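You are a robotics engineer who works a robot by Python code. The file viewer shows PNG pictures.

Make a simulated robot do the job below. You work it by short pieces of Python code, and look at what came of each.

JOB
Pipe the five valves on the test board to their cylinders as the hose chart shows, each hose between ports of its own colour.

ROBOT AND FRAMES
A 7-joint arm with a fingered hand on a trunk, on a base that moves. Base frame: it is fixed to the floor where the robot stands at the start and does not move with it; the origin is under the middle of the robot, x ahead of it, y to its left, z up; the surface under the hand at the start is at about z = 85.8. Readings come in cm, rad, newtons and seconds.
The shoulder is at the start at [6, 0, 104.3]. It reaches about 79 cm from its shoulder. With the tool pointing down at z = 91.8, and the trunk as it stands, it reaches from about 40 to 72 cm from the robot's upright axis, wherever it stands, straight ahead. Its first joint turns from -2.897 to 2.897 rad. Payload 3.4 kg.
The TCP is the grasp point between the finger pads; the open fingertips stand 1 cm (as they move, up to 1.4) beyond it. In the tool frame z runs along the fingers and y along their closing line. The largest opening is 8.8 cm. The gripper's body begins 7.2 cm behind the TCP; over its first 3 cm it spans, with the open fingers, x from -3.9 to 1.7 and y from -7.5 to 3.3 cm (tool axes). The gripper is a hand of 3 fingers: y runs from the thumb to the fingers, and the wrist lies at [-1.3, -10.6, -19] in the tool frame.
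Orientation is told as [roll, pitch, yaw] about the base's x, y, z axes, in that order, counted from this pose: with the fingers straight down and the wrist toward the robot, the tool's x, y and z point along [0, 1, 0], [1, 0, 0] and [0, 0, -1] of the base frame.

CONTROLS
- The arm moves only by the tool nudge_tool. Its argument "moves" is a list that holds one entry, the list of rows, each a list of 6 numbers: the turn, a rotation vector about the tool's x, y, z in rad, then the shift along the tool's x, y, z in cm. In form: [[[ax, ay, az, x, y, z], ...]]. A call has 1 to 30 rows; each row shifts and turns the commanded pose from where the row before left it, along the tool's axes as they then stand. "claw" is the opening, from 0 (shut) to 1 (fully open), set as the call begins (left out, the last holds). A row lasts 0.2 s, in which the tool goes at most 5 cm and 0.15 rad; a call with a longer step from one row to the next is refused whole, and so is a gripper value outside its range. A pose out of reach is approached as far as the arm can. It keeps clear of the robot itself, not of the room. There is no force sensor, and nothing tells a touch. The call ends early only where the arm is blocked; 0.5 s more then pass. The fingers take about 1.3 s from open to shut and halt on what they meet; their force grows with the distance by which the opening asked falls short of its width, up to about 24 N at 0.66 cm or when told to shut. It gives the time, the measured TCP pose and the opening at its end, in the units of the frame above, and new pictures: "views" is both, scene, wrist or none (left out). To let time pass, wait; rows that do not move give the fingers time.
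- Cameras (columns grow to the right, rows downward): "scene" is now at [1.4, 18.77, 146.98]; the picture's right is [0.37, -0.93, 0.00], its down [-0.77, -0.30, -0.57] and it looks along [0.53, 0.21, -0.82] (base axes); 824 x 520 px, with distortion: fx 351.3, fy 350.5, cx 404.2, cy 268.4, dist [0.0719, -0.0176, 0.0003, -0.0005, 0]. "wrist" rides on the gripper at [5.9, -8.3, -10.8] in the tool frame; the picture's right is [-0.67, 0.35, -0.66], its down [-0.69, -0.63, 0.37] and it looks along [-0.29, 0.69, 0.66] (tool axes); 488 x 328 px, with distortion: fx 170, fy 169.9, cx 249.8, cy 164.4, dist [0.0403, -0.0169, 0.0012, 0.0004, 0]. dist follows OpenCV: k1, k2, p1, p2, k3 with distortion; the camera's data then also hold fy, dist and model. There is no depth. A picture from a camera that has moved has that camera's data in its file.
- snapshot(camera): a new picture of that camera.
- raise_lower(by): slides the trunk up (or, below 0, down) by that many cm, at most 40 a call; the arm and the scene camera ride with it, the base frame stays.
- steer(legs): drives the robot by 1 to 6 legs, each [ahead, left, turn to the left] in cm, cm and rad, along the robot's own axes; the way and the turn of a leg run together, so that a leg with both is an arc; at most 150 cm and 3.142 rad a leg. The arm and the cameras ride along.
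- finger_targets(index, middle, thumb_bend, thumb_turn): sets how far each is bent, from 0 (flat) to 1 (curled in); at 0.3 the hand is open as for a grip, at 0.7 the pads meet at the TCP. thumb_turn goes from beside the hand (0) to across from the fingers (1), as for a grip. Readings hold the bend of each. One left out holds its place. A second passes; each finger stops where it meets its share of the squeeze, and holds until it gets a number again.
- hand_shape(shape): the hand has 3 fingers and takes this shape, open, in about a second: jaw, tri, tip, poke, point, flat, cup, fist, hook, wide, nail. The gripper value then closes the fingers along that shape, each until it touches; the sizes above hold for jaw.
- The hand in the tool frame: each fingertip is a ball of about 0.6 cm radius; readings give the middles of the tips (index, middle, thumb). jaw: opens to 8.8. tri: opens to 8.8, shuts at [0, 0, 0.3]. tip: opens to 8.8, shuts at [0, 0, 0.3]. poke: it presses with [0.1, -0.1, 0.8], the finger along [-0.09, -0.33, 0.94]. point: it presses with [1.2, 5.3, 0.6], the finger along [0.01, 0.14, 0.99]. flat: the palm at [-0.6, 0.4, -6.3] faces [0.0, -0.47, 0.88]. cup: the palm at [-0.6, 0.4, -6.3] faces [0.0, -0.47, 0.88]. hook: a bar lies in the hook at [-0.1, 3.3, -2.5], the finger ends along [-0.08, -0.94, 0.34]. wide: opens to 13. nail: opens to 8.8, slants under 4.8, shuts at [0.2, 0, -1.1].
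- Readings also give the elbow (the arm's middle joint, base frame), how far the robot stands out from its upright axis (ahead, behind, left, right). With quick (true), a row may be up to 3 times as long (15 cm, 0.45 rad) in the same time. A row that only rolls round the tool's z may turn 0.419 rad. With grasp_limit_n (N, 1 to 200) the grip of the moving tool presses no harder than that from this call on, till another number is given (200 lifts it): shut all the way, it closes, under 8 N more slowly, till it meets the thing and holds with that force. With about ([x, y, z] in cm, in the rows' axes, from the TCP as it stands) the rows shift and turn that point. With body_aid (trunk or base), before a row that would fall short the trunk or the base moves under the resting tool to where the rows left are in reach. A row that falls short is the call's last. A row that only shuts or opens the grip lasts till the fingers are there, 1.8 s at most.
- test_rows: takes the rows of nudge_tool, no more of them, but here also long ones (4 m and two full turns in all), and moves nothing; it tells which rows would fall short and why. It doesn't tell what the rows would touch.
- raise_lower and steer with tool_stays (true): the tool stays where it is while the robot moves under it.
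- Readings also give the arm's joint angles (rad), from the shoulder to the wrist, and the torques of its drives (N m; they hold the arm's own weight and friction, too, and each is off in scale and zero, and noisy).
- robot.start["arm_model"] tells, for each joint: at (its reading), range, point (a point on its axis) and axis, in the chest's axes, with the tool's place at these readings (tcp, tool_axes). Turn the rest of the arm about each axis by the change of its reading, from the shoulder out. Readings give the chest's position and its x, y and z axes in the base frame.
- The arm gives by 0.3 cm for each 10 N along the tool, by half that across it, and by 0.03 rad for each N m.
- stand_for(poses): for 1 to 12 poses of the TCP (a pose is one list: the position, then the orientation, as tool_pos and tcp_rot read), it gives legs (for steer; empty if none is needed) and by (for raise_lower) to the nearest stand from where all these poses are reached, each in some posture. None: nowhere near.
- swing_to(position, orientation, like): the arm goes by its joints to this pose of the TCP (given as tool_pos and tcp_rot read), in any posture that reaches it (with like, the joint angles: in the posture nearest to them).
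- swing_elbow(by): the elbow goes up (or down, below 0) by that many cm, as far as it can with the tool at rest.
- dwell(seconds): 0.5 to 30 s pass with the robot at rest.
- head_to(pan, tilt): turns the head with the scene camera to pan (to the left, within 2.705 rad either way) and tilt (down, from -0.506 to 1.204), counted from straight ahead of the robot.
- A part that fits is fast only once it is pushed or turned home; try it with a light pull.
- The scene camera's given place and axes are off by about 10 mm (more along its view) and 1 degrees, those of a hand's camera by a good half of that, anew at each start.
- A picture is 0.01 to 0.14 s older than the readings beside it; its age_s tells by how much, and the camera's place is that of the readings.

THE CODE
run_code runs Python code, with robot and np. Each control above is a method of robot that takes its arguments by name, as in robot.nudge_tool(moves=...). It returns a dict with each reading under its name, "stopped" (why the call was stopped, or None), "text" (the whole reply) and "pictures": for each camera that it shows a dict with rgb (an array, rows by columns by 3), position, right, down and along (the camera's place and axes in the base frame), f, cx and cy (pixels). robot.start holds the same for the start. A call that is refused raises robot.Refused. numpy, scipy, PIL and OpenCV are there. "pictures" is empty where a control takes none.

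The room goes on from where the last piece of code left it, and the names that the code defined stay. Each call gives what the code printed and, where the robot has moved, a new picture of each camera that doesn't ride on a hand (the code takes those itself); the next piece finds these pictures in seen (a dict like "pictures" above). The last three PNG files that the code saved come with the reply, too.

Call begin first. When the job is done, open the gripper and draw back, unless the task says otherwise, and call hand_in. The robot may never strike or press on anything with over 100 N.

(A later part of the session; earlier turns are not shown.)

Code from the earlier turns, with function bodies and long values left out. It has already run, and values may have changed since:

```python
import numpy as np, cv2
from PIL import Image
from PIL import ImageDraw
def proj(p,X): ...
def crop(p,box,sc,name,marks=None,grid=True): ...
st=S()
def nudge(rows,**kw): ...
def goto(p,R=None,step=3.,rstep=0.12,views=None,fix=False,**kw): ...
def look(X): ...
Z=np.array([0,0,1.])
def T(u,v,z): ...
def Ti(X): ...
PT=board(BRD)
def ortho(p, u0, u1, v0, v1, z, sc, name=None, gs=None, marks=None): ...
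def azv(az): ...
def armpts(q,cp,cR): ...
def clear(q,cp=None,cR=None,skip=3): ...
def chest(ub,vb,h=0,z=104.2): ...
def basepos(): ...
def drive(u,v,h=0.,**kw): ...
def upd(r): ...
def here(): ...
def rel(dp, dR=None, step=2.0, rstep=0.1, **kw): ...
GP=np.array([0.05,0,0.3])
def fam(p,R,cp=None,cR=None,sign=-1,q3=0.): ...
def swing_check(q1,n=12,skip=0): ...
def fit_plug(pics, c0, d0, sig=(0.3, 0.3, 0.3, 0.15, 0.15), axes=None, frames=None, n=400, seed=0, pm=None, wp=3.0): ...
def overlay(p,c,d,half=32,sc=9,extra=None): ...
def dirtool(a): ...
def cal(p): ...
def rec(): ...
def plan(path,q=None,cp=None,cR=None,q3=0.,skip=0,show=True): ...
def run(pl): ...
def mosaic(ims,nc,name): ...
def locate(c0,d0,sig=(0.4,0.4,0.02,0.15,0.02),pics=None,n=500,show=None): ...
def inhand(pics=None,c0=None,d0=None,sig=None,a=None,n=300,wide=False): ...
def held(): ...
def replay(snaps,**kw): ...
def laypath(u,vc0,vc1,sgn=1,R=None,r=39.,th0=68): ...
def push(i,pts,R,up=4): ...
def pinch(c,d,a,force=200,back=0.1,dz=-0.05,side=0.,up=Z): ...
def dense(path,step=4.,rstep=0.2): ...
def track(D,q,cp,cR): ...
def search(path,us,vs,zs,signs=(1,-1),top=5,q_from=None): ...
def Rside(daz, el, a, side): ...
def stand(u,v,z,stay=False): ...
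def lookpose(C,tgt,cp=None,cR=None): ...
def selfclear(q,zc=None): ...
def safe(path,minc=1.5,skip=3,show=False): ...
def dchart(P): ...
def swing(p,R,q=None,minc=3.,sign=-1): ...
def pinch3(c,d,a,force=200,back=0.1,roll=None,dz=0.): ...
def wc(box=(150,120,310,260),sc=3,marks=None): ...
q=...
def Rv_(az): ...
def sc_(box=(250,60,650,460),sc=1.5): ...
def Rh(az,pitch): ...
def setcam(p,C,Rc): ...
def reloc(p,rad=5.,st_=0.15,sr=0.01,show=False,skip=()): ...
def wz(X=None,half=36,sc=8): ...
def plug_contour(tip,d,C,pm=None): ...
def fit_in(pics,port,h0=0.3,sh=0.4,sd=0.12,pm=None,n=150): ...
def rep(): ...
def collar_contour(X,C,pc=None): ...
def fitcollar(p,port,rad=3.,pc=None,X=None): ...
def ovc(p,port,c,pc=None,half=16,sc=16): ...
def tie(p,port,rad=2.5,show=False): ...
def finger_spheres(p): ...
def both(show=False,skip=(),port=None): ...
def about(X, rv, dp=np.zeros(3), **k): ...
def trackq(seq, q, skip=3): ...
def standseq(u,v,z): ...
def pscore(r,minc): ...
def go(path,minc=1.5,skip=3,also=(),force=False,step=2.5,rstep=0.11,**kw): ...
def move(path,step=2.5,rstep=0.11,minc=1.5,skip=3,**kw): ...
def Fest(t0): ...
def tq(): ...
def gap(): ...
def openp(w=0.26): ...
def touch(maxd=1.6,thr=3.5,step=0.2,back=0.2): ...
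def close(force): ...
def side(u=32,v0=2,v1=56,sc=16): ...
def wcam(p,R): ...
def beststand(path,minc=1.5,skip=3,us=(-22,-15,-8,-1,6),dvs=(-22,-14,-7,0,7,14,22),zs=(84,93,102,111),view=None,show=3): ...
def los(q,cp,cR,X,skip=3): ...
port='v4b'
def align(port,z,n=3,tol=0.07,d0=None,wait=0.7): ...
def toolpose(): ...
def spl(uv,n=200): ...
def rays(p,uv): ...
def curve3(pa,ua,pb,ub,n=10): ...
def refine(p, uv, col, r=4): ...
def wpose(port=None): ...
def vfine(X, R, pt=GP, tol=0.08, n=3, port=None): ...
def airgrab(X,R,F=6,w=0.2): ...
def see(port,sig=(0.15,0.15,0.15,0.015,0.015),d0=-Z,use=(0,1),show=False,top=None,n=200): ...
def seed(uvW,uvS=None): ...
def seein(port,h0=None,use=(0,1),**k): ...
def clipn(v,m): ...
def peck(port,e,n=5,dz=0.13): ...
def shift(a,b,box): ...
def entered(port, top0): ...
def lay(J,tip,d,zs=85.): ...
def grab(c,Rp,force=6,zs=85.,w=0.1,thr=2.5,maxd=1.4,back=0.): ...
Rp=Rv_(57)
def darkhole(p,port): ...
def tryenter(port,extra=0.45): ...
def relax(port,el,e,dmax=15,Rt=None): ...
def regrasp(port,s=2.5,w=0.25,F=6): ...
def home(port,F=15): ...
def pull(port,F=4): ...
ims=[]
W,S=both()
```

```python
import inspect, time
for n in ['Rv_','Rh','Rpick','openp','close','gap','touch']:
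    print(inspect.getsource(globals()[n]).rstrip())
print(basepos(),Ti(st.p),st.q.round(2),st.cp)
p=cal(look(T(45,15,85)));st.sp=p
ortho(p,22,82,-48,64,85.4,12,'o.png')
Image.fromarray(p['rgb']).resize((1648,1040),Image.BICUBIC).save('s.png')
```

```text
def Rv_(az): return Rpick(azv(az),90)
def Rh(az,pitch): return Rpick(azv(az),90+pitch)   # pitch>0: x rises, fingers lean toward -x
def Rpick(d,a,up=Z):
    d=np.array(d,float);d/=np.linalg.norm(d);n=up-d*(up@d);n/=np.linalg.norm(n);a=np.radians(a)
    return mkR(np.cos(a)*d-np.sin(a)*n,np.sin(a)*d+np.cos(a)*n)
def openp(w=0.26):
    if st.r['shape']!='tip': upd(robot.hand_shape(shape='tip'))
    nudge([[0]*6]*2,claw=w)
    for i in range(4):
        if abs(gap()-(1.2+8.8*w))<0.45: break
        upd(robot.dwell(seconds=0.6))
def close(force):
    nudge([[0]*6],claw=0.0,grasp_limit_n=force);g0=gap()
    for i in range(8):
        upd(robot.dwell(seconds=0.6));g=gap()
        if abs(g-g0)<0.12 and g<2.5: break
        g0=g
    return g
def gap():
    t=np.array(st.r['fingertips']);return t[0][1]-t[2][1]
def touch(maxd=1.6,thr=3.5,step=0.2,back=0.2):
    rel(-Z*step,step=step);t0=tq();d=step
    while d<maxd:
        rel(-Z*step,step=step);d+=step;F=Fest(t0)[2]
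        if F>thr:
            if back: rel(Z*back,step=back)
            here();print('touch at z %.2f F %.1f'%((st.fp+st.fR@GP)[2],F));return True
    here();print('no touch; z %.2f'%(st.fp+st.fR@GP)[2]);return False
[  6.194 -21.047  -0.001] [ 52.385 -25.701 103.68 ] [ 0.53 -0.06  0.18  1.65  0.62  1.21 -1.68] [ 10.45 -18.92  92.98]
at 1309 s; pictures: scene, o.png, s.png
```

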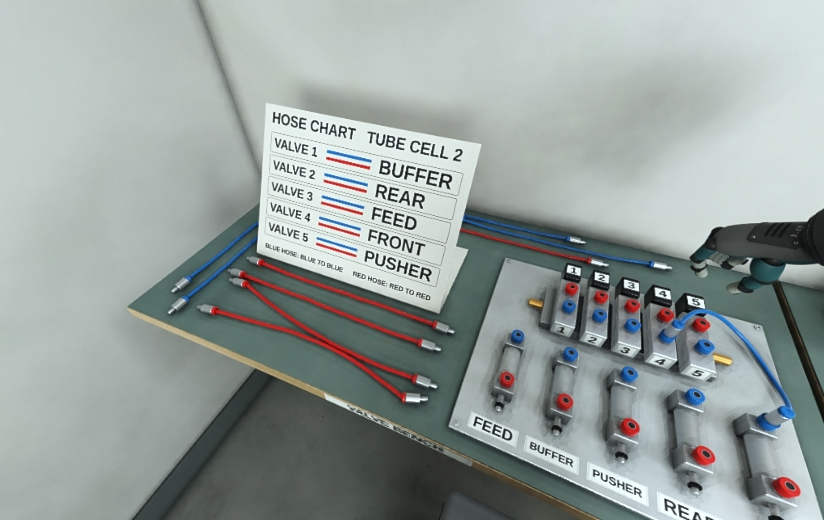

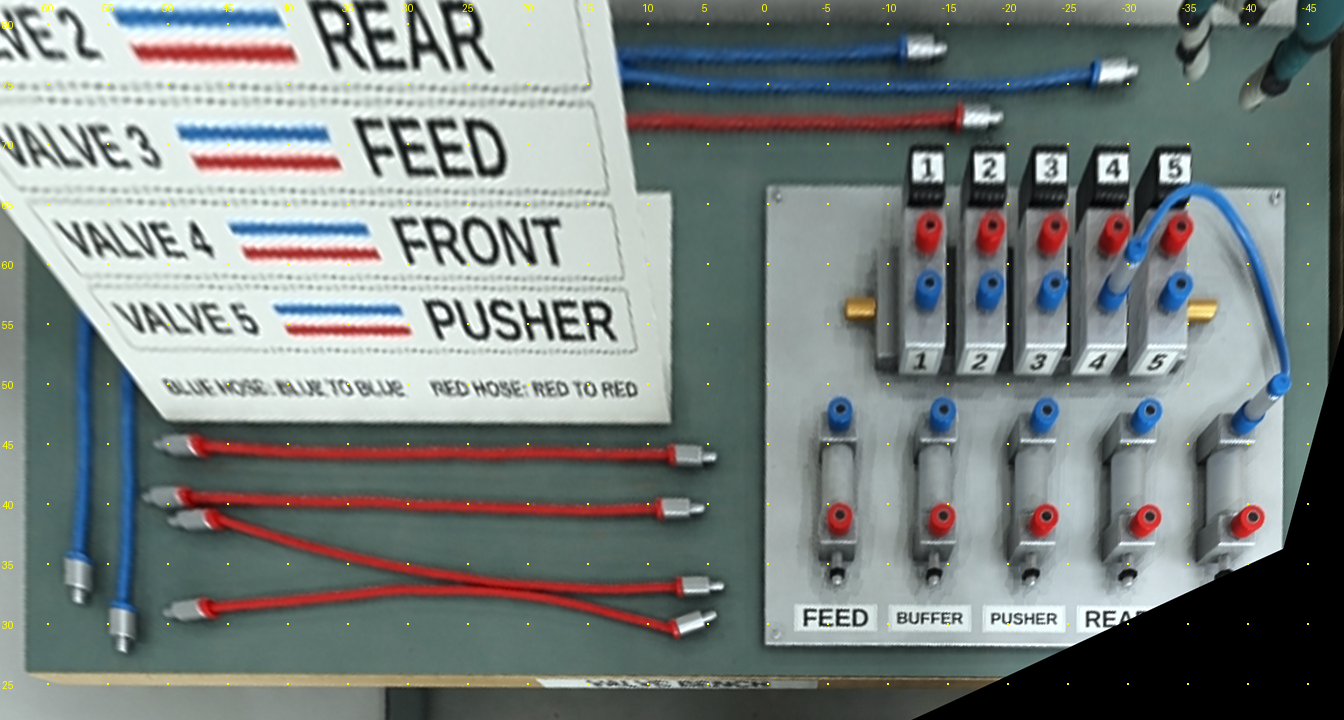

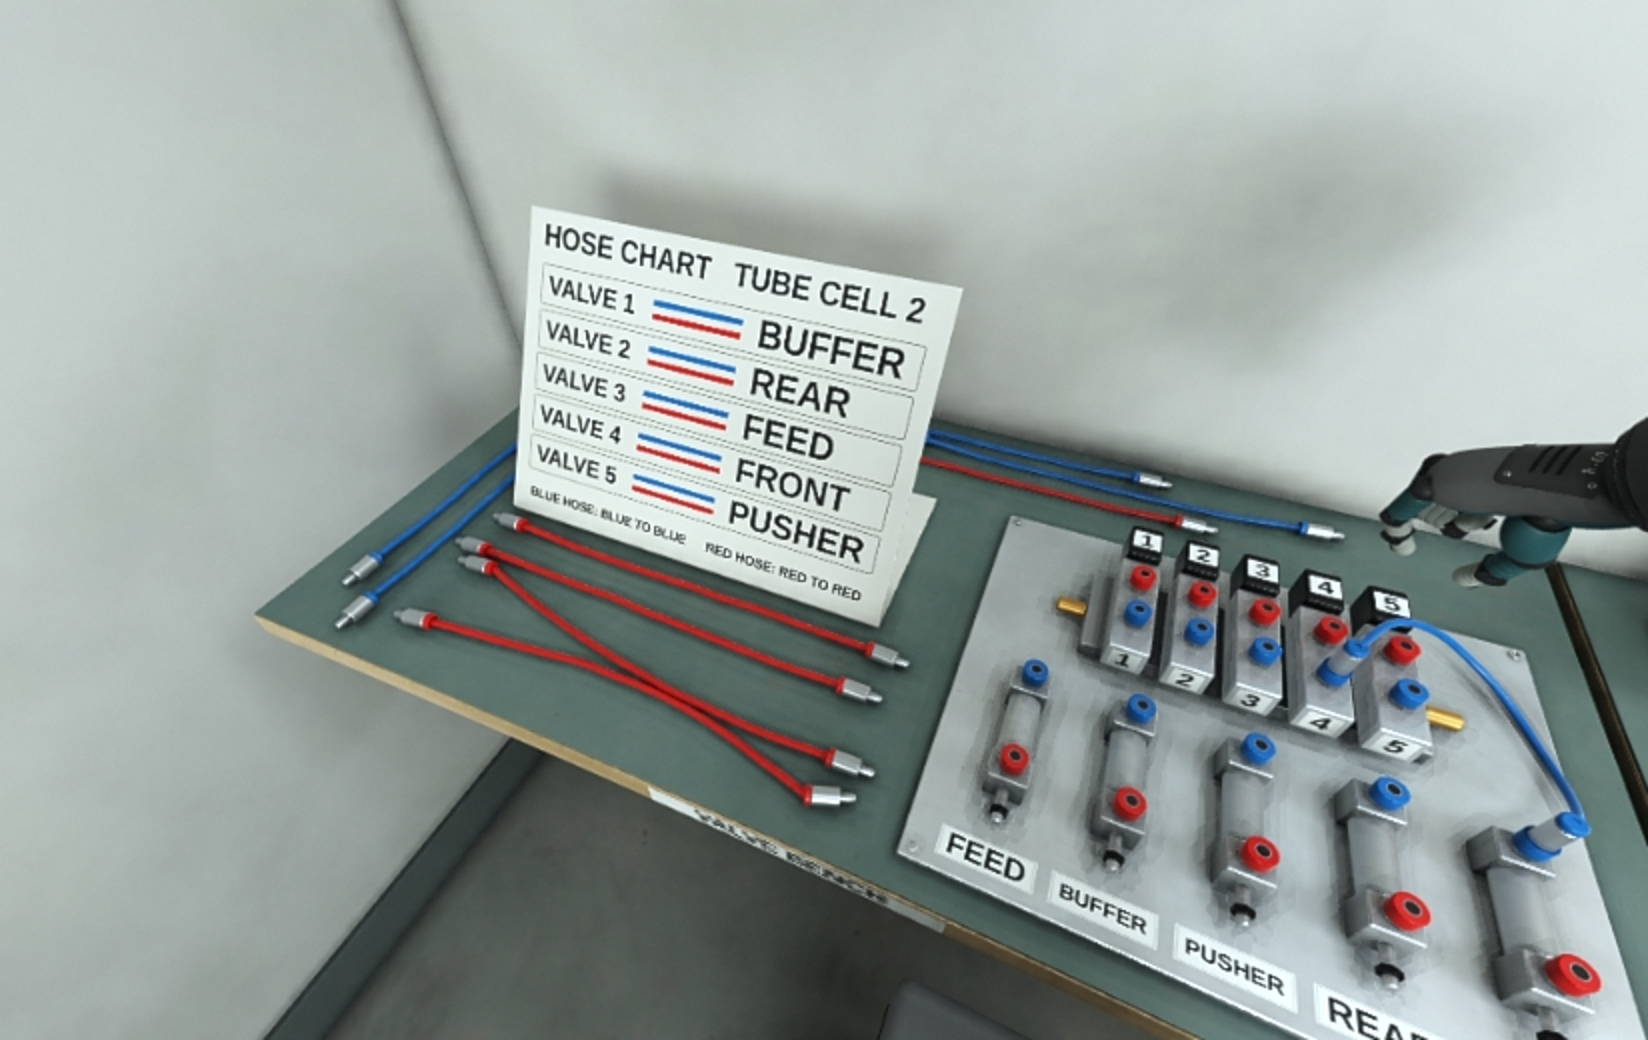

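```python
def survey(poses,view=None,us=(-8,-1,6),vs=range(-38,47,12),zs=(84,93,102,111),signs=(1,-1),show=4,minc=1.0):
    out=[];D=dense(poses)
    for u in us:
      for v in vs:
        for z in zs:
            cp,cR=chest(u,v,0,z)
            if max(np.linalg.norm(p_+R_@np.array([-1.3,-14.2,-25.4])-(cp+cR@[6,0,0])) for p_,R_ in (D[0],D[-1]))>62: continue
            for s in signs:
                q=fam(*D[0],cp,cR,sign=s)
                if q is None: continue
                r=trackq([(p_,R_,cp,cR) for p_,R_ in D],q,3)
                if r is None: continue
                sc=pscore(r,minc);info=''
                if view is not None:
                    l,C=los(r[3][-1],cp,cR,view);a=(view-C);w=view-wcam(*D[-1]);ang=np.linalg.norm(np.cross(a,w))/np.linalg.norm(a)/np.linalg.norm(w)
                    sc+=np.clip(l,-1,2)*0.7+ang*1.0-np.linalg.norm(a)/60;info='los %.1f sin %.2f dist %.0f'%(l,ang,np.linalg.norm(a))
                out.append((round(sc,2),(u,v,z),s,round(r[0],2),round(r[1],2),r[2],r[3][-1].round(2),info))
    out.sort(key=lambda x:-x[0])
    for o in out[:show]: print('   ',*o)
    return out
t=time.time()
for prt in ['c5r','c3b']:
  for az in (-60,-90,-120):
    print(prt,az);X=PT[prt]-azv(az)*1.8
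    survey([(X+Z*12,Rh(az,0)),(X+Z*5,Rh(az,22)),(X+Z*2,Rh(az,36)),(X+Z*5,Rh(az,22))],view=PT[prt]+Z,show=3)
print(time.time()-t)
```

```text
c5r -60
    2.26 (-1, -38, 102) 1 0.1 1.83 (4.6, 'cyl', 3) [-0.1   0.39 -0.04  1.66  0.01  1.83  2.54] los 1.6 sin 0.97 dist 67
    2.09 (-8, -38, 111) 1 0.16 1.74 (4.6, 'cyl', 3) [-0.03  0.8   0.04  1.32 -0.03  1.76  2.56] los 1.5 sin 0.98 dist 78
    2.05 (6, -38, 102) 1 0.1 1.74 (4.6, 'cyl', 3) [-0.19  0.15 -0.12  1.99  0.02  1.74  2.55] los 1.3 sin 0.95 dist 63
c5r -90
    2.02 (-1, -26, 102) 1 0.05 1.86 (4.6, 'cyl', 3) [ 0.34  0.46 -0.02  1.55  0.08  1.86  2.65] los 1.5 sin 0.99 dist 70
    1.85 (6, -26, 102) 1 0.08 1.76 (4.6, 'cyl', 3) [ 0.33  0.23 -0.09  1.88  0.04  1.76  2.58] los 1.1 sin 0.98 dist 67
    1.56 (-8, -26, 111) 1 0.03 1.8 (4.6, 'cyl', 3) [0.32 0.86 0.03 1.21 0.09 1.8  2.7 ] los 1.3 sin 0.99 dist 81
c5r -120
    1.51 (-1, -38, 102) -1 0.03 1.55 (4.6, 'cyl', 3) [ 0.14  0.27 -0.07  1.83 -2.63 -1.61  0.05] los 0.9 sin 0.94 dist 67
    1.41 (-8, -38, 111) -1 0.03 1.42 (4.6, 'cyl', 3) [ 0.19  0.67  0.03  1.54 -2.64 -1.49  0.04] los 1.1 sin 0.93 dist 78
    1.3 (-8, -26, 111) -1 0.03 1.68 (4.6, 'cyl', 3) [ 0.27  0.81 -0.22  1.33 -2.65 -1.7  -0.19] los 1.1 sin 0.97 dist 81
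c3b -60
    2.44 (6, -14, 111) 1 0.29 1.59 (3.7, 'valves', 9) [ 0.13  0.6  -0.    1.66 -0.13  1.61  2.4 ] los 1.4 sin 0.97 dist 77
    1.96 (6, -26, 102) 1 0.07 1.85 (3.7, 'valves', 9) [-0.16  0.45 -0.02  1.58  0.06  1.85  2.62] los 1.3 sin 0.98 dist 66
    1.77 (6, -14, 102) 1 0.1 1.84 (3.7, 'valves', 9) [ 0.1   0.44 -0.03  1.59 -0.12  1.84  2.36] los 0.9 sin 0.98 dist 70
c3b -90
    1.36 (6, -2, 111) 1 0.17 1.72 (3.7, 'valves', 9) [ 0.53  0.77  0.04  1.37 -0.05  1.74  2.53] los 0.4 sin 0.99 dist 81
    1.34 (-1, -14, 111) 1 0.03 1.8 (3.7, 'valves', 9) [ 0.14  0.87 -0.15  1.21  0.24  1.8   2.7 ] los 1.1 sin 0.98 dist 80
    1.12 (6, -14, 111) 1 0.03 1.63 (3.7, 'valves', 9) [ 0.08  0.63 -0.23  1.64  0.23  1.63  2.61] los 0.7 sin 0.97 dist 77
c3b -120
    2.57 (6, -38, 102) -1 0.2 1.31 (4.2, 'valves', 9) [-0.18  0.31  0.01  1.78 -2.47 -1.42  0.36] los 1.8 sin 0.86 dist 65
    2.29 (-1, -38, 111) -1 0.17 1.21 (4.2, 'valves', 9) [-0.11  0.71  0.08  1.48 -2.51 -1.34  0.3 ] los 1.9 sin 0.87 dist 77
    2.02 (6, -38, 111) -1 0.19 1.12 (4.2, 'valves', 9) [-0.15  0.48  0.05  1.85 -2.44 -1.22  0.21] los 1.3 sin 0.84 dist 73
40.512012004852295
at 1309 s; pictures: none, as the robot has not moved
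```

```python
t=time.time()
print(st.r['fingertips'])
for uv in [(30,10),(40,10)]:
  for az in (-75,-90):
    print('pick',uv,az);X=T(*uv,85.6)
    survey([(X+Z*6,Rv_(az)),(X,Rv_(az))],us=(-1,6),vs=range(-2,47,8),zs=(84,93,102,111,120),show=3,minc=-0.5)
for prt in ['c5r']:
  for az in (-75,-90,-105):
    print(prt,az);X=PT[prt]-azv(az)*1.8
    survey([(X+Z*5,Rh(az,15)),(X+Z*2,Rh(az,30))],view=PT[prt]+Z,us=(0,6),vs=range(-38,10,6),zs=(84,90,96,102,108),show=4)
print(time.time()-t)
```

```text
[[0.05, 1.66, 0.45], [-0.71, -0.32, -4.01], [-0.03, -1.63, 0.31]]
pick (30, 10) -75
    2.0 (-1, 38, 102) 1 0.49 1.34 (3.6, 'table', 3) [ 0.6   0.55  0.    1.73 -0.49  1.34  2.51] 
    2.0 (-1, 46, 102) 1 0.5 1.38 (3.6, 'table', 3) [ 0.74  0.72  0.    1.45 -0.54  1.38  2.36] 
    2.0 (6, 30, 102) 1 0.36 1.22 (3.6, 'table', 3) [ 0.52  0.25 -0.    2.2  -0.47  1.22  2.64] 
pick (30, 10) -90
    2.0 (-1, 38, 102) 1 0.35 1.45 (3.6, 'table', 3) [ 0.65  0.62  0.    1.62 -0.37  1.45  2.65] 
    2.0 (6, 38, 102) 1 0.39 1.32 (3.6, 'table', 3) [ 0.75  0.46  0.    1.89 -0.44  1.32  2.61] 
    2.0 (6, 46, 102) 1 0.49 1.38 (3.6, 'table', 3) [ 0.88  0.64  0.    1.59 -0.49  1.38  2.47] 
pick (40, 10) -75
    2.0 (6, 38, 102) 1 0.47 1.4 (1.2, 'chart', 9) [ 0.57  0.64  0.    1.6  -0.47  1.4   2.51] 
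    2.0 (6, 46, 102) 1 0.43 1.46 (1.2, 'chart', 9) [ 0.7   0.81  0.    1.3  -0.52  1.46  2.35] 
    1.99 (-1, 38, 111) 1 0.43 1.43 (1.2, 'chart', 9) [ 0.5   1.05  0.01  1.18 -0.44  1.43  2.57] 
pick (40, 10) -90
    1.99 (6, 46, 111) 1 0.43 1.47 (1.7, 'chart', 8) [ 0.74  1.09  0.01  1.1  -0.42  1.47  2.57] 
    1.98 (6, 38, 102) 1 0.34 1.52 (1.7, 'chart', 8) [ 0.61  0.71  0.    1.48 -0.35  1.52  2.66] 
    1.98 (6, 46, 120) 1 0.39 1.39 (1.7, 'chart', 8) [ 0.74  1.35  0.02  0.93 -0.44  1.39  2.61] 
c5r -75
    2.37 (0, -26, 108) 1 0.33 1.62 (4.8, 'cyl', 3) [ 0.35  0.65  0.02  1.62 -0.02  1.68  2.38] los 1.0 sin 1.00 dist 75
    2.28 (6, -32, 102) 1 0.3 1.7 (4.8, 'cyl', 3) [ 0.2   0.28 -0.04  1.96  0.07  1.7   2.44] los 0.7 sin 1.00 dist 65
    2.24 (6, -26, 102) 1 0.28 1.7 (4.8, 'cyl', 3) [ 0.36  0.34 -0.03  1.88 -0.04  1.73  2.32] los 0.8 sin 1.00 dist 67
    2.14 (6, -32, 108) 1 0.31 1.52 (4.8, 'cyl', 3) [ 0.22  0.42 -0.02  2.    0.07  1.53  2.43] los 0.6 sin 1.00 dist 70
c5r -90
    2.04 (6, -26, 102) 1 0.28 1.72 (4.8, 'cyl', 3) [ 0.45  0.34 -0.03  1.88  0.09  1.73  2.46] los 0.5 sin 1.00 dist 67
    1.95 (0, -20, 108) 1 0.27 1.68 (4.8, 'cyl', 3) [0.55 0.73 0.03 1.48 0.03 1.74 2.44] los 0.7 sin 1.00 dist 77
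    1.9 (6, -26, 108) 1 0.3 1.54 (4.8, 'cyl', 3) [ 0.47  0.47 -0.01  1.91  0.09  1.56  2.45] los 0.4 sin 1.00 dist 72
    1.74 (6, -26, 96) 1 0.1 1.9 (4.8, 'cyl', 3) [ 0.43  0.24 -0.04  1.8   0.09  1.9   2.48] los 0.7 sin 0.99 dist 62
c5r -105
    1.71 (6, -20, 102) 1 0.24 1.76 (4.8, 'cyl', 3) [ 0.67  0.44 -0.01  1.74  0.13  1.77  2.52] los 0.3 sin 1.00 dist 70
    1.55 (6, -20, 108) 1 0.26 1.59 (4.8, 'cyl', 3) [0.68 0.56 0.01 1.77 0.12 1.61 2.5 ] los 0.1 sin 1.00 dist 75
    1.44 (0, -14, 108) 1 0.19 1.76 (4.8, 'cyl', 3) [0.72 0.85 0.05 1.27 0.09 1.82 2.53] los 0.4 sin 0.99 dist 80
    1.38 (0, -20, 102) 1 0.16 1.84 (4.8, 'cyl', 3) [0.61 0.61 0.02 1.47 0.18 1.85 2.61] los 0.2 sin 0.99 dist 72
124.04508924484253
at 1309 s; pictures: none, as the robot has not moved
```

```python
goto(st.p+Z*8,st.R)
stand(6,-21,102)
X=T(33,-48,110);Rp=Rv_(-100);q=fam(X,Rp,sign=1);print(q.round(2),swing_check(q)[0],swing_check(q)[1].round(0).tolist())
```

```text
Traceback (most recent call last):
  File "code201", line 3, in <module>
    X=T(33,-48,110);Rp=Rv_(-100);q=fam(X,Rp,sign=1);print(q.round(2),swing_check(q)[0],swing_check(q)[1].round(0).tolist())
                                                          ^^^^^^^
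AttributeError: 'NoneType' object has no attribute 'round'
at 1312 s; pictures: scene
```

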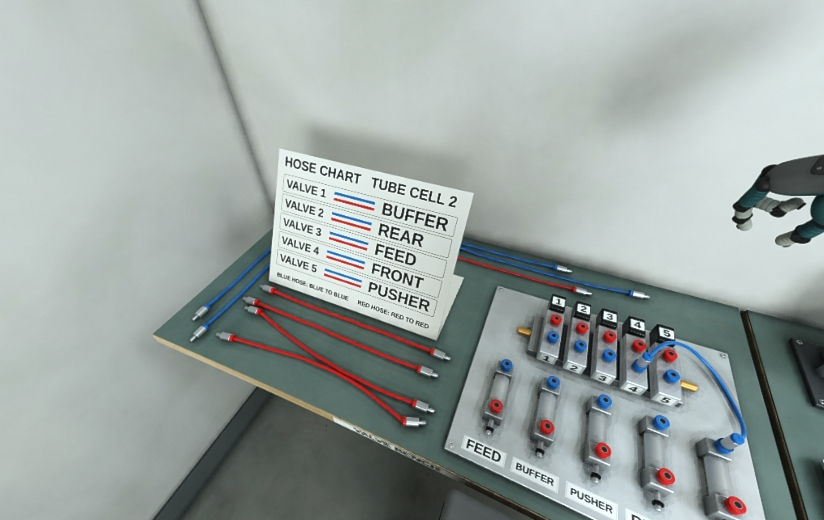

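```python
stand(6,-21,111)
X=T(33,-46,102);Rp=Rv_(-95);q=fam(X,Rp,sign=1);print(q.round(2),swing_check(q)[0],swing_check(q)[1].round(0).tolist())
```

```text
[ 0.66  0.34  0.    1.78 -0.34  1.58  2.66] (9.1, 'rack', 9) [[52.0, -26.0, 129.0], [51.0, -27.0, 126.0], [50.0, -29.0, 124.0], [48.0, -30.0, 121.0], [47.0, -31.0, 119.0], [47.0, -32.0, 116.0], [46.0, -34.0, 114.0], [45.0, -36.0, 112.0], [43.0, -37.0, 109.0], [41.0, -40.0, 107.0], [39.0, -42.0, 105.0], [36.0, -44.0, 103.0], [33.0, -46.0, 102.0]]
at 1314 s; pictures: scene
```

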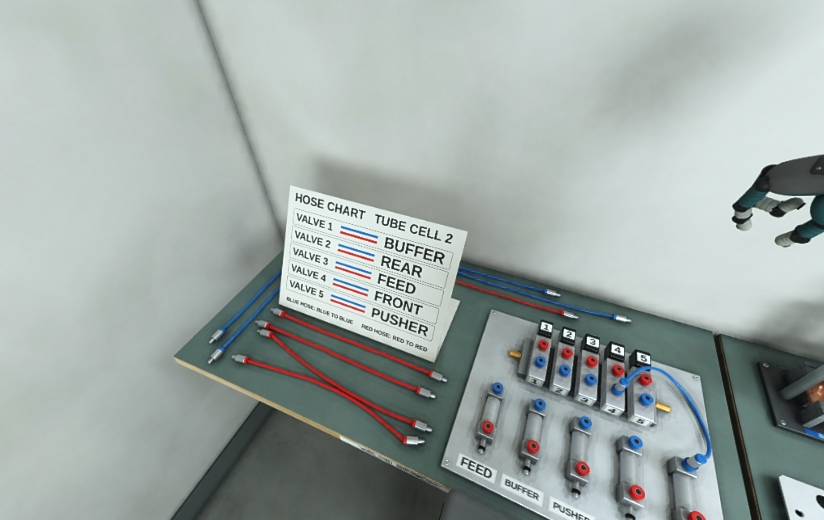

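```python
swing(X,Rp,q)
cp,cR=chest(6,38,0,111);print('clear there',clear(st.q,cp,cR,0))
drive(6,38)
stand(6,38,104)
openp(0.2)
Rp=Rv_(-100)
move([(T(30.6,12.5,89.5),Rp)])
here();look(T(32,8,85))
ortho(st.wp,25,37,1,17,85.45,60,'o.png')
print(st.q.round(2))
```

```text
swung [ 0.58  0.33 -0.08  1.8  -0.34  1.56  2.61] dq 0.09 (9.1, 'rack', 9)
clear there (15.8, 'table', 0)
base [ 6.158 38.476 -0.005]
[ 0.62  0.43 -0.13  1.88 -0.31  1.4   2.66]
at 1326 s; pictures: scene, o.png
```

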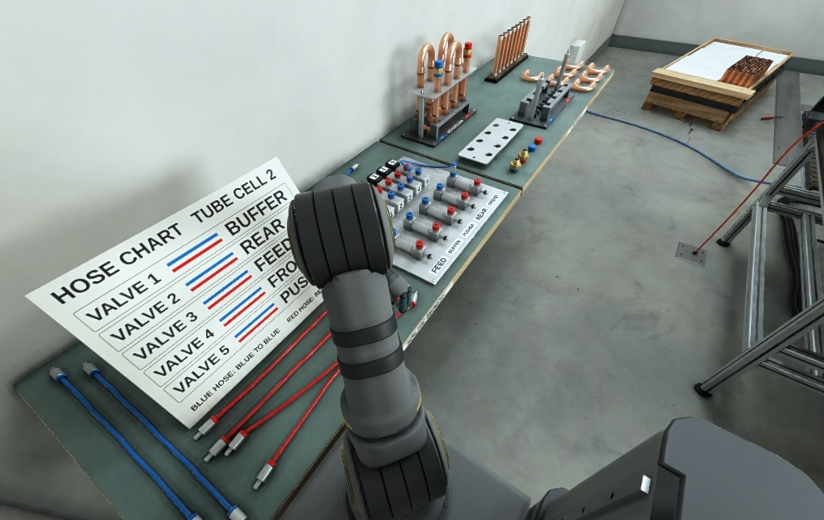

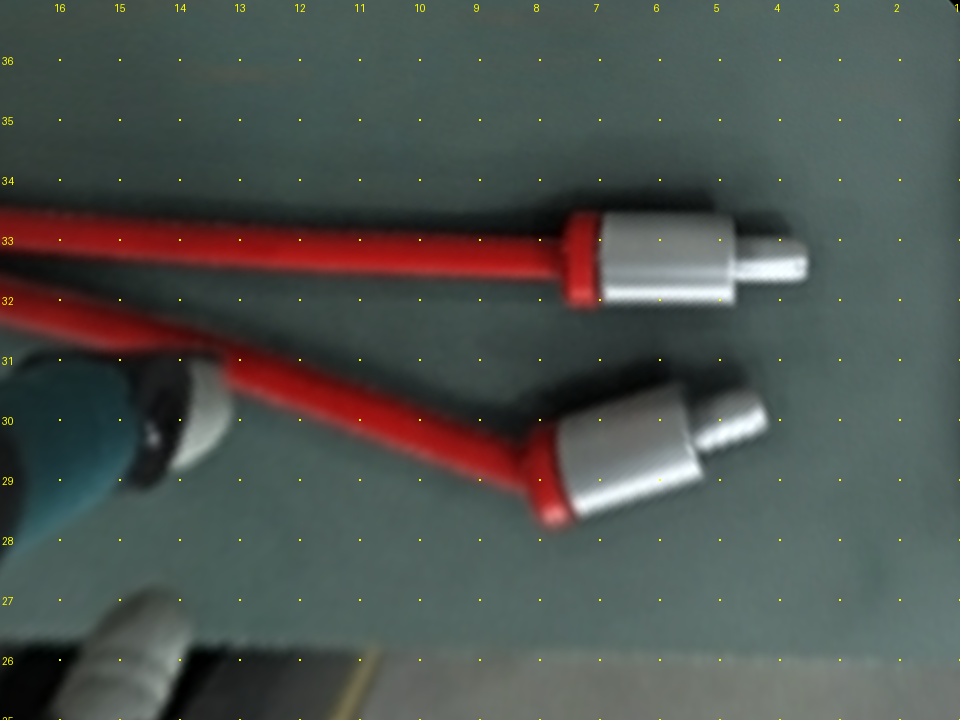

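```python
ok=grab(T(29.98,10.25,0),Rv_(-108),6,back=0.08);print(ok,st.q.round(2))
ims=[st.im0,st.im1]
if ok:
    rel(Z*1,step=0.4);print(gap());rel(Z*2,step=0.6);print(gap());nudge([[0]*6]*2,claw=0.,grasp_limit_n=9);ims.append(wc((190,160,290,240),5));print(gap())
mosaic(ims,'m.png')
```

```text
touch at z 85.71 F 6.8
err [ 0.03  0.15 -0.11] open 1.60
gap 1.48 [[0.1, 0.72, 0.31], [-0.67, -0.22, -4.89], [0.02, -0.76, 0.19]]
True [ 0.67  0.57 -0.17  1.79 -0.23  1.36  2.7 ]
1.48
1.48
1.51
Traceback (most recent call last):
  File "code204", line 5, in <module>
    mosaic(ims,'m.png')
    ~~~~~~^^^^^^^^^^^^^
TypeError: mosaic() missing 1 required positional argument: 'name'
at 1343 s; pictures: scene
```

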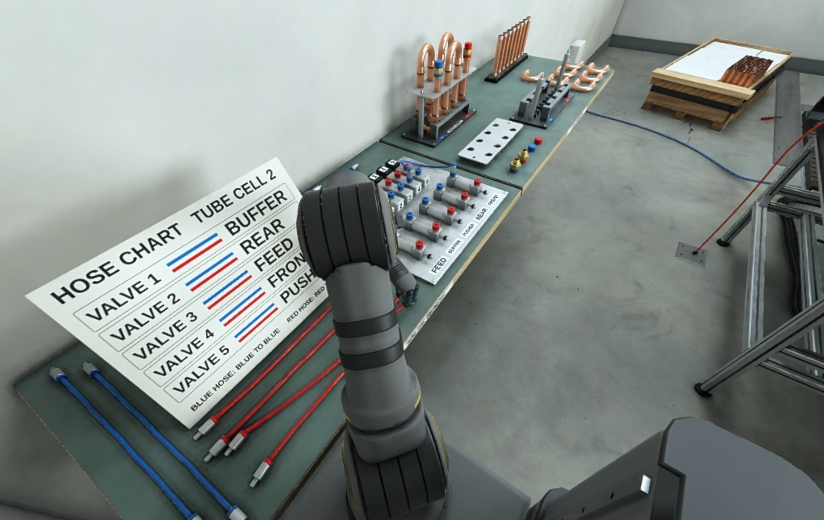

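```python
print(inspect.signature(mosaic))
move([(T(31,9,93),Rv_(-100)),(T(34,7,98),Rh(-88,10))],step=1.5)
ims.append(wc((190,160,290,240),5));print(gap())
drive(6,17,tool_stays=True)
ims.append(wc((190,160,290,240),5));print(gap(),st.q.round(2),Ti(st.p))
look(T(34,15,85))
mosaic(ims,3,'m.png')
```

```text
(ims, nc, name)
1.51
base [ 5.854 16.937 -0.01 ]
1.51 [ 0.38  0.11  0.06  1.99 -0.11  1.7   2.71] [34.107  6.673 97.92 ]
at 1354 s; pictures: scene, m.png
```

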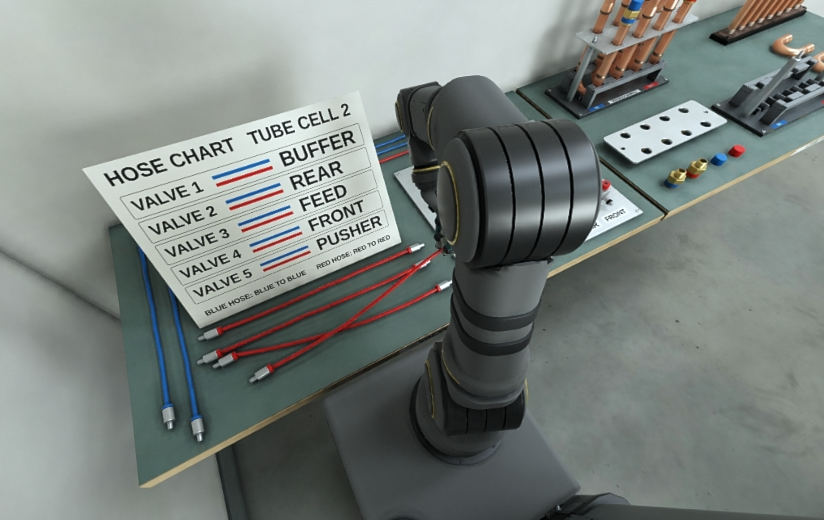

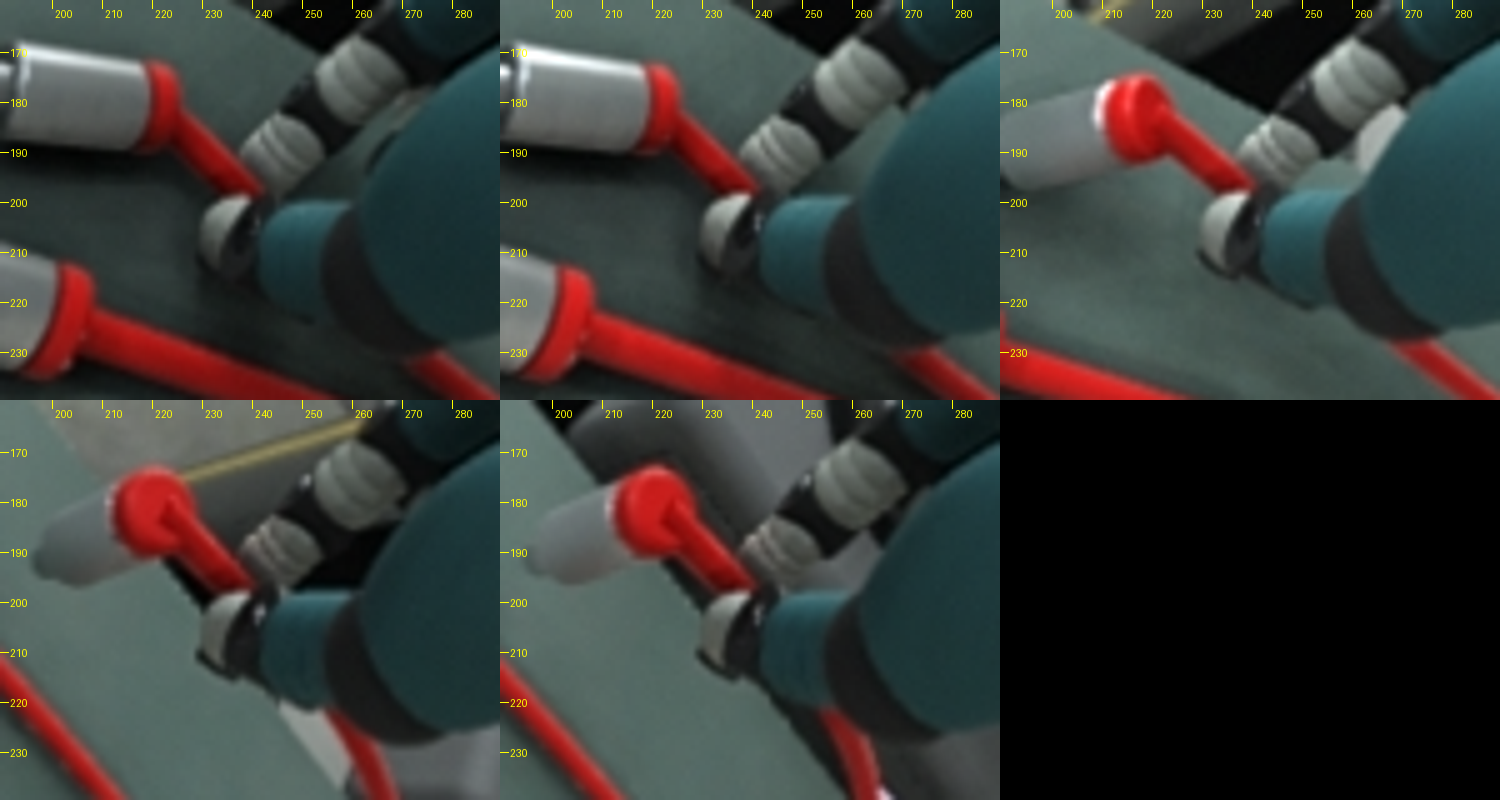

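```python
move([(T(32.5,5,98),Rh(-88,12))],step=1.5)
drive(6,-4);print(gap());ims=[wc((190,160,290,240),5)]
drive(6,-25);print(gap());ims.append(wc((190,160,290,240),5))
port='c5r';print(Ti(st.p))
p=cal(look(T(35,-10,85)));ortho(p,22,70,-48,50,85.4,12,'o.png')
mosaic(ims,3,'m.png')
```

```text
base [ 6.042 -4.363 -0.014]
1.51
base [  5.782 -25.145  -0.012]
1.51
[ 32.726 -36.655  97.97 ]
at 1389 s; pictures: scene, o.png, m.png
```

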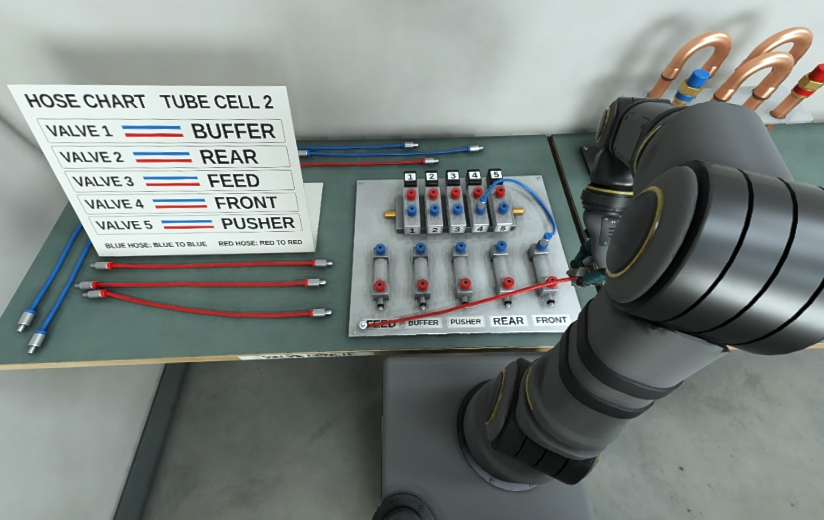

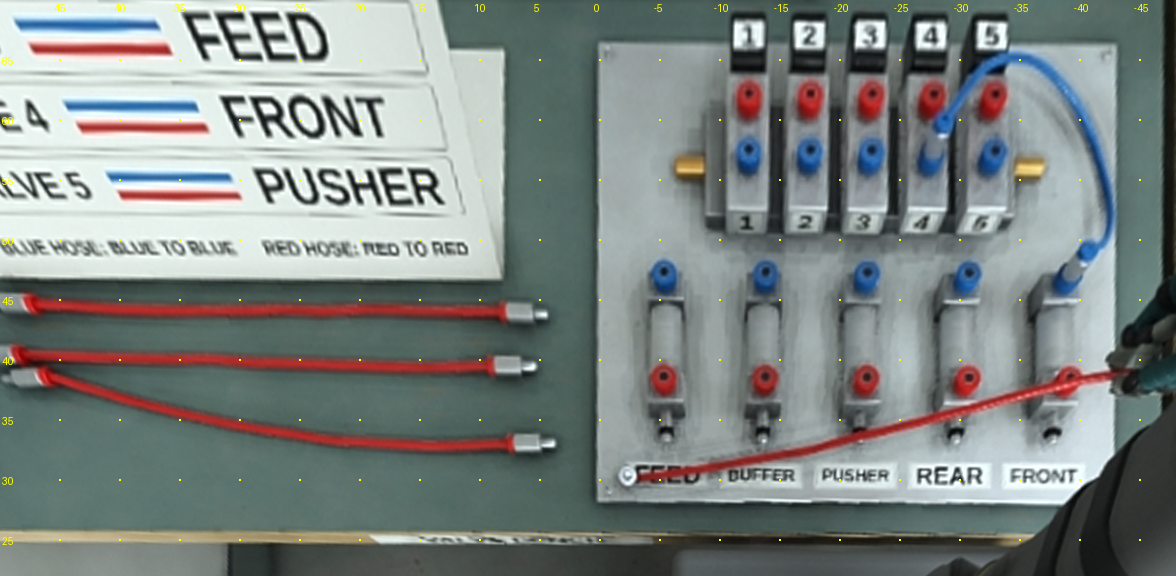

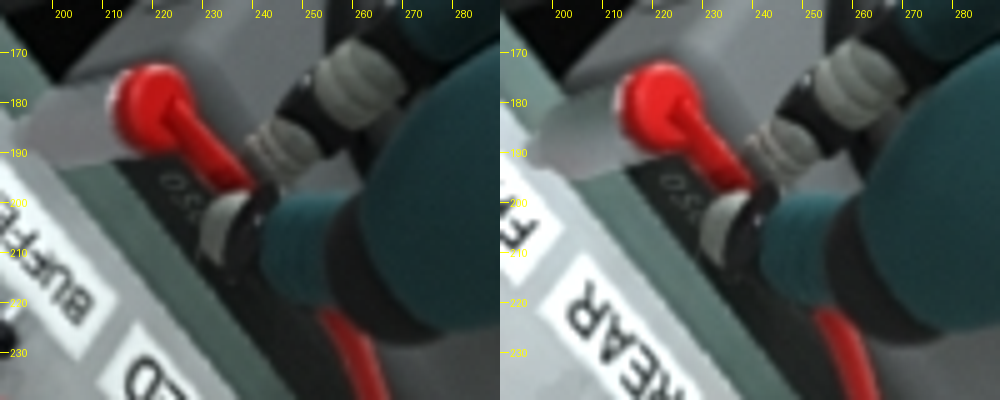

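```python
Rp=Rh(-84,18)
move([(PT[port]-azv(-84)*1.9+Z*6.0,Rp)],step=1.)
look(PT[port]);both(True)
print(st.q.round(2))
mosaic([crop(st.W,(150,120,310,260),5,None,proj(st.W,PT[port])),crop(st.S,(364,228,444,308),9,None,proj(st.S,PT[port]))],2,'m.png')
```

```text
reloc ['c2r', 'c3r', 'c5r'] dt [ 0.08  0.08 -0.04] dr [ 0.005 -0.008  0.02 ] res 0.23
reloc ['c1b', 'c2b', 'c3b', 'c4b', 'c1r', 'c2r', 'c3r', 'v1b', 'v2b', 'v3b', 'v5b', 'v1r', 'v2r', 'v3r', 'v4r', 'v5r'] dt [ 0.05 -0.02  0.  ] dr [-0.001 -0.001  0.   ] res 0.3
[ 0.4   0.22  0.05  1.92 -0.08  1.7   2.55]
at 1393 s; pictures: scene, m.png
```

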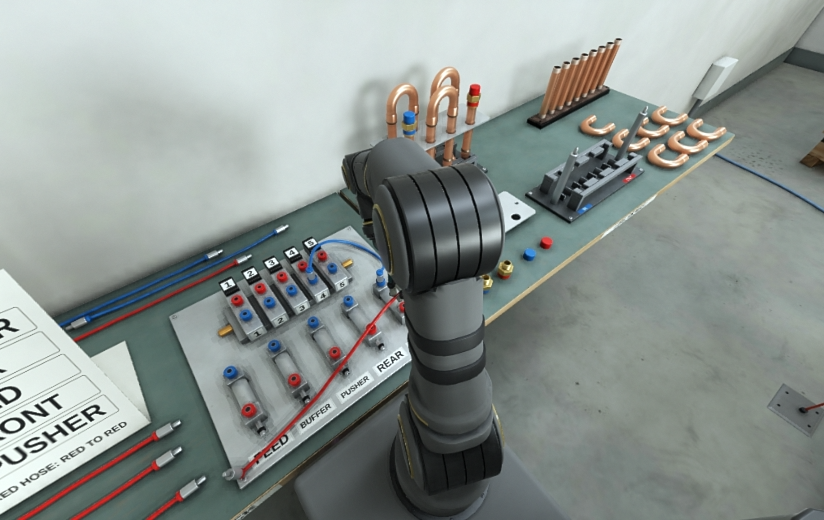

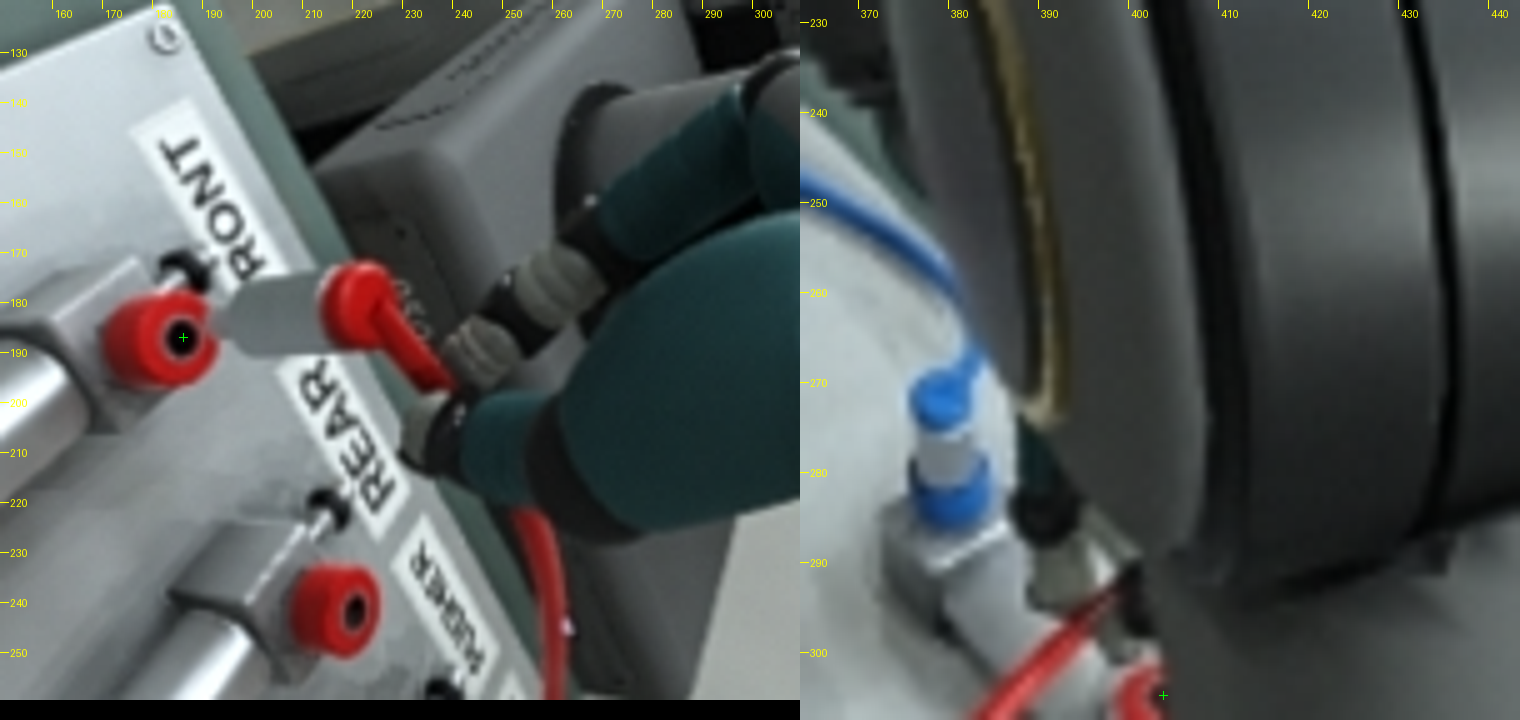

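```python
print(Ti(st.S['position']),Ti(st.cp),Ti(st.r['elbow']) if 'elbow' in st.r else list(st.r))
A=armpts(st.q,st.cp,st.cR);print(np.c_[Ti(A[:,:3]),A[:,3]].round(1))
im=Image.fromarray(st.S['rgb']).resize((1648,1040));d=ImageDraw.Draw(im)
for a in A:
    m=proj(st.S,a[:3])*2;r=a[3]*351*2/np.linalg.norm(a[:3]-st.S['position']);d.ellipse([m[0]-r,m[1]-r,m[0]+r,m[1]+r],outline=(0,255,0))
im.crop((500,200,1300,1040)).save('s.png')
```

```text
[  5.938 -14.052 148.07 ] [  6.1   -24.723 104.09 ] [ 20.723 -28.531 128.47 ]
[[ 35.7 -34.8  96.1   1. ]
 [ 33.4 -35.9  98.2   1.3]
 [ 38.8 -35.2  98.8   1.3]
 [ 32.8 -35.9 101.4   2. ]
 [ 34.4 -36.2 102.8   2.3]
 [ 37.4 -36.3 104.8   2.6]
 [ 39.9 -36.2 106.6   2.8]
 [ 42.4 -36.8 109.5   4.3]
 [ 46.8 -37.9 114.9   4.8]
 [ 46.2 -43.  105.6   2.2]
 [ 46.8 -38.  114.9   4.3]
 [ 42.4 -36.3 117.2   4.4]
 [ 38.  -34.7 119.5   4.6]
 [ 33.7 -33.1 121.8   4.8]
 [ 29.3 -31.5 124.1   4.9]
 [ 24.9 -29.9 126.5   5. ]
 [ 20.5 -28.2 128.8   5.2]
 [ 20.5 -28.2 128.8   5.8]
 [ 18.9 -27.6 123.8   5.7]
 [ 17.2 -26.9 118.9   5.7]
 [ 15.5 -26.2 114.    5.6]
 [ 13.8 -25.5 109.1   5.6]
 [ 12.1 -24.8 104.1   5.5]]
at 1393 s; pictures: s.png
```

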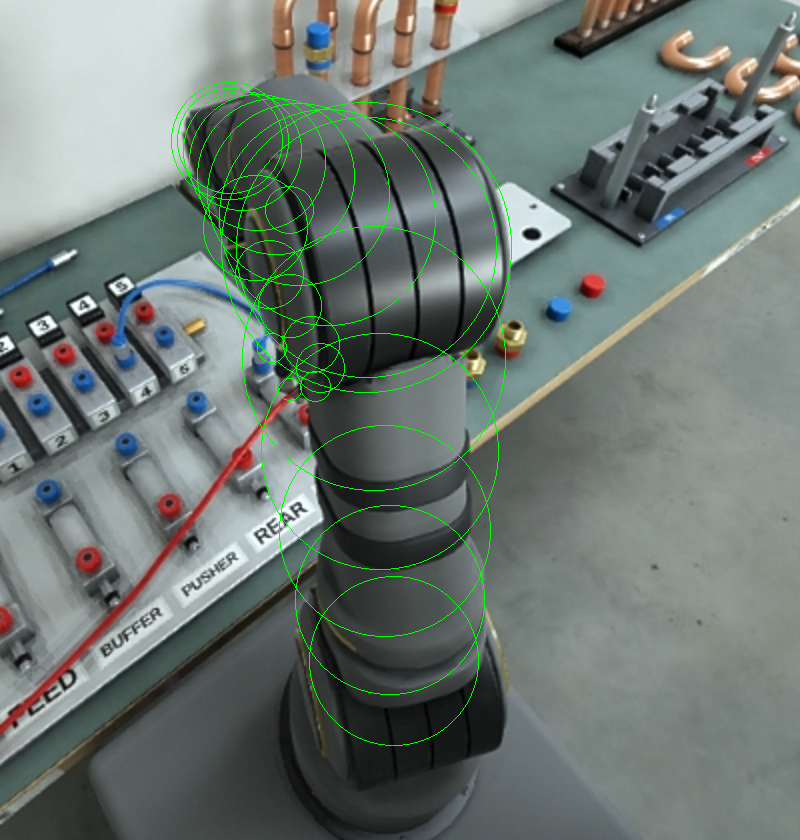

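```python
def los(q,cp,cR,X,skip=3):
    C0=cp+cR@np.array([-6,15.7,44.0]);h=(X-C0)*[1,1,0];C=C0+7.6*h/np.linalg.norm(h);A=armpts(q,cp,cR)[skip:];d=X-C;L=np.linalg.norm(d);d/=L;w=A[:,:3]-C;t=np.clip(w@d,0,L)
    return (np.linalg.norm(w-t[:,None]*d,axis=1)-A[:,3]).min(),C
st.y0=0.
def see1(port,sd=0.015,n=200,sp=0.15,tieit=True):
    wpose(port if tieit else None);W=st.W;top=st.tp+st.tR@st.top
    c,d,sc=fit_plug([W],top-Z*1.57,-Z,(sp,sp,sp,sd,sd),n=n,wp=1.);tip=c+2.3*d;top=c-1.57*d;yf=(st.tR.T@(top-st.tp))[1]
    st.ims=[overlay(W,c,d,32,7,[PT[port]])]
    C=W['position'];r=(tip-C)/np.linalg.norm(tip-C);s=(st.y0-yf)/(r@st.tR[:,1]);tip=tip+r*s;top=top+r*s;st.c=c+r*s;st.d=d;st.top=st.tR.T@(top-st.tp);st.sc=sc
    hz=(tip-PT[port])[2];ep=tip-r*hz/r[2]-PT[port];st.ray=r
    print('h %.2f'%hz,'plane err',Ti(ep)[:2].round(2),'d',Ti(d)[:2].round(2),'sc %.1f'%sc,'top',st.top.round(2),'yfree %.2f'%yf)
    return hz,ep
wpose(port);seed((222,178))
hz,ep=see1(port);ims=list(st.ims);print(Ti(st.ray))
for h in (0.9,0.6):
    r=st.ray;rel(-ep+r*(h-hz)/r[2],step=0.4);upd(robot.dwell(seconds=1.2));hz,ep=see1(port);ims+=st.ims
mosaic(ims,3,'m.png')
```

```text
tool top [ 2.51  0.   -0.06]
h 1.21 plane err [-0.86  0.27] d [ 0.01 -0.01] sc 6.0 top [ 2.19 -0.    0.03] yfree -0.05
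[-0.525  0.318 -0.789]
h 1.03 plane err [0.03 0.07] d [ 0.02 -0.02] sc 6.7 top [ 2.19 -0.    0.07] yfree -0.00
h 0.52 plane err [ 0.09 -0.18] d [ 0.02 -0.04] sc 6.7 top [2.17 0.   0.13] yfree -0.01
at 1397 s; pictures: scene, m.png
```

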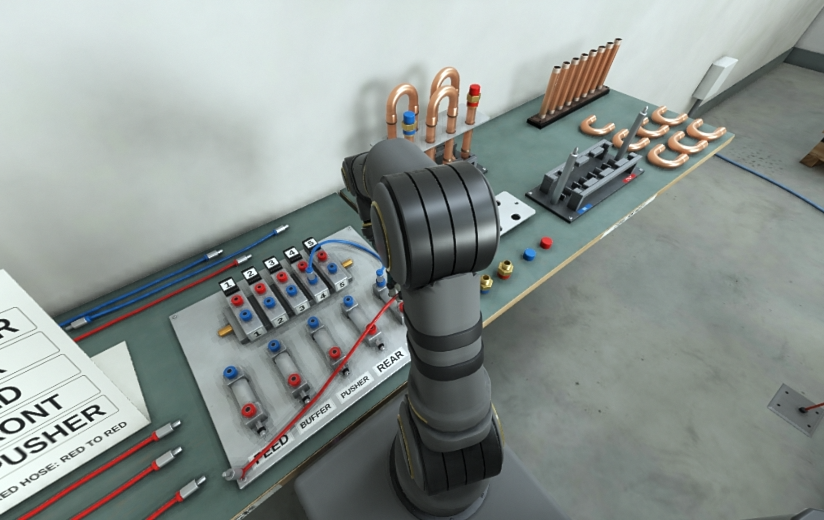

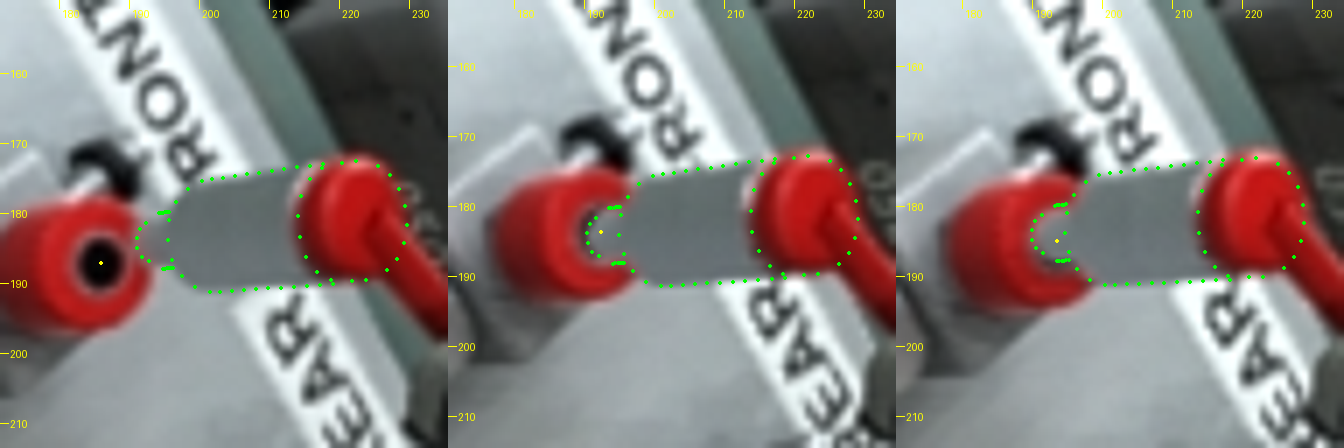

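```python
def stepto(port,h,hz,ep,g=0.9,wait=0.9,**k):
    r=st.ray;rel(-ep*g+r*(h-hz)/r[2],step=0.15);upd(robot.dwell(seconds=wait));o=see1(port,**k);ims.extend(st.ims);return o
ims=[]
for h in (0.35,0.2,0.2):
    hz,ep=stepto(port,h,hz,ep)
mosaic(ims,3,'m.png')
```

```text
h 0.54 plane err [-0.14  0.09] d [ 0.03 -0.02] sc 6.7 top [ 2.19 -0.   -0.05] yfree 0.09
h 0.02 plane err [-0.02  0.06] d [ 0.01 -0.01] sc 6.4 top [ 2.18  0.   -0.02] yfree 0.04
h 0.16 plane err [-0.04 -0.08] d [ 0.02 -0.02] sc 6.5 top [ 2.18  0.   -0.  ] yfree 0.04
at 1403 s; pictures: scene, m.png
```

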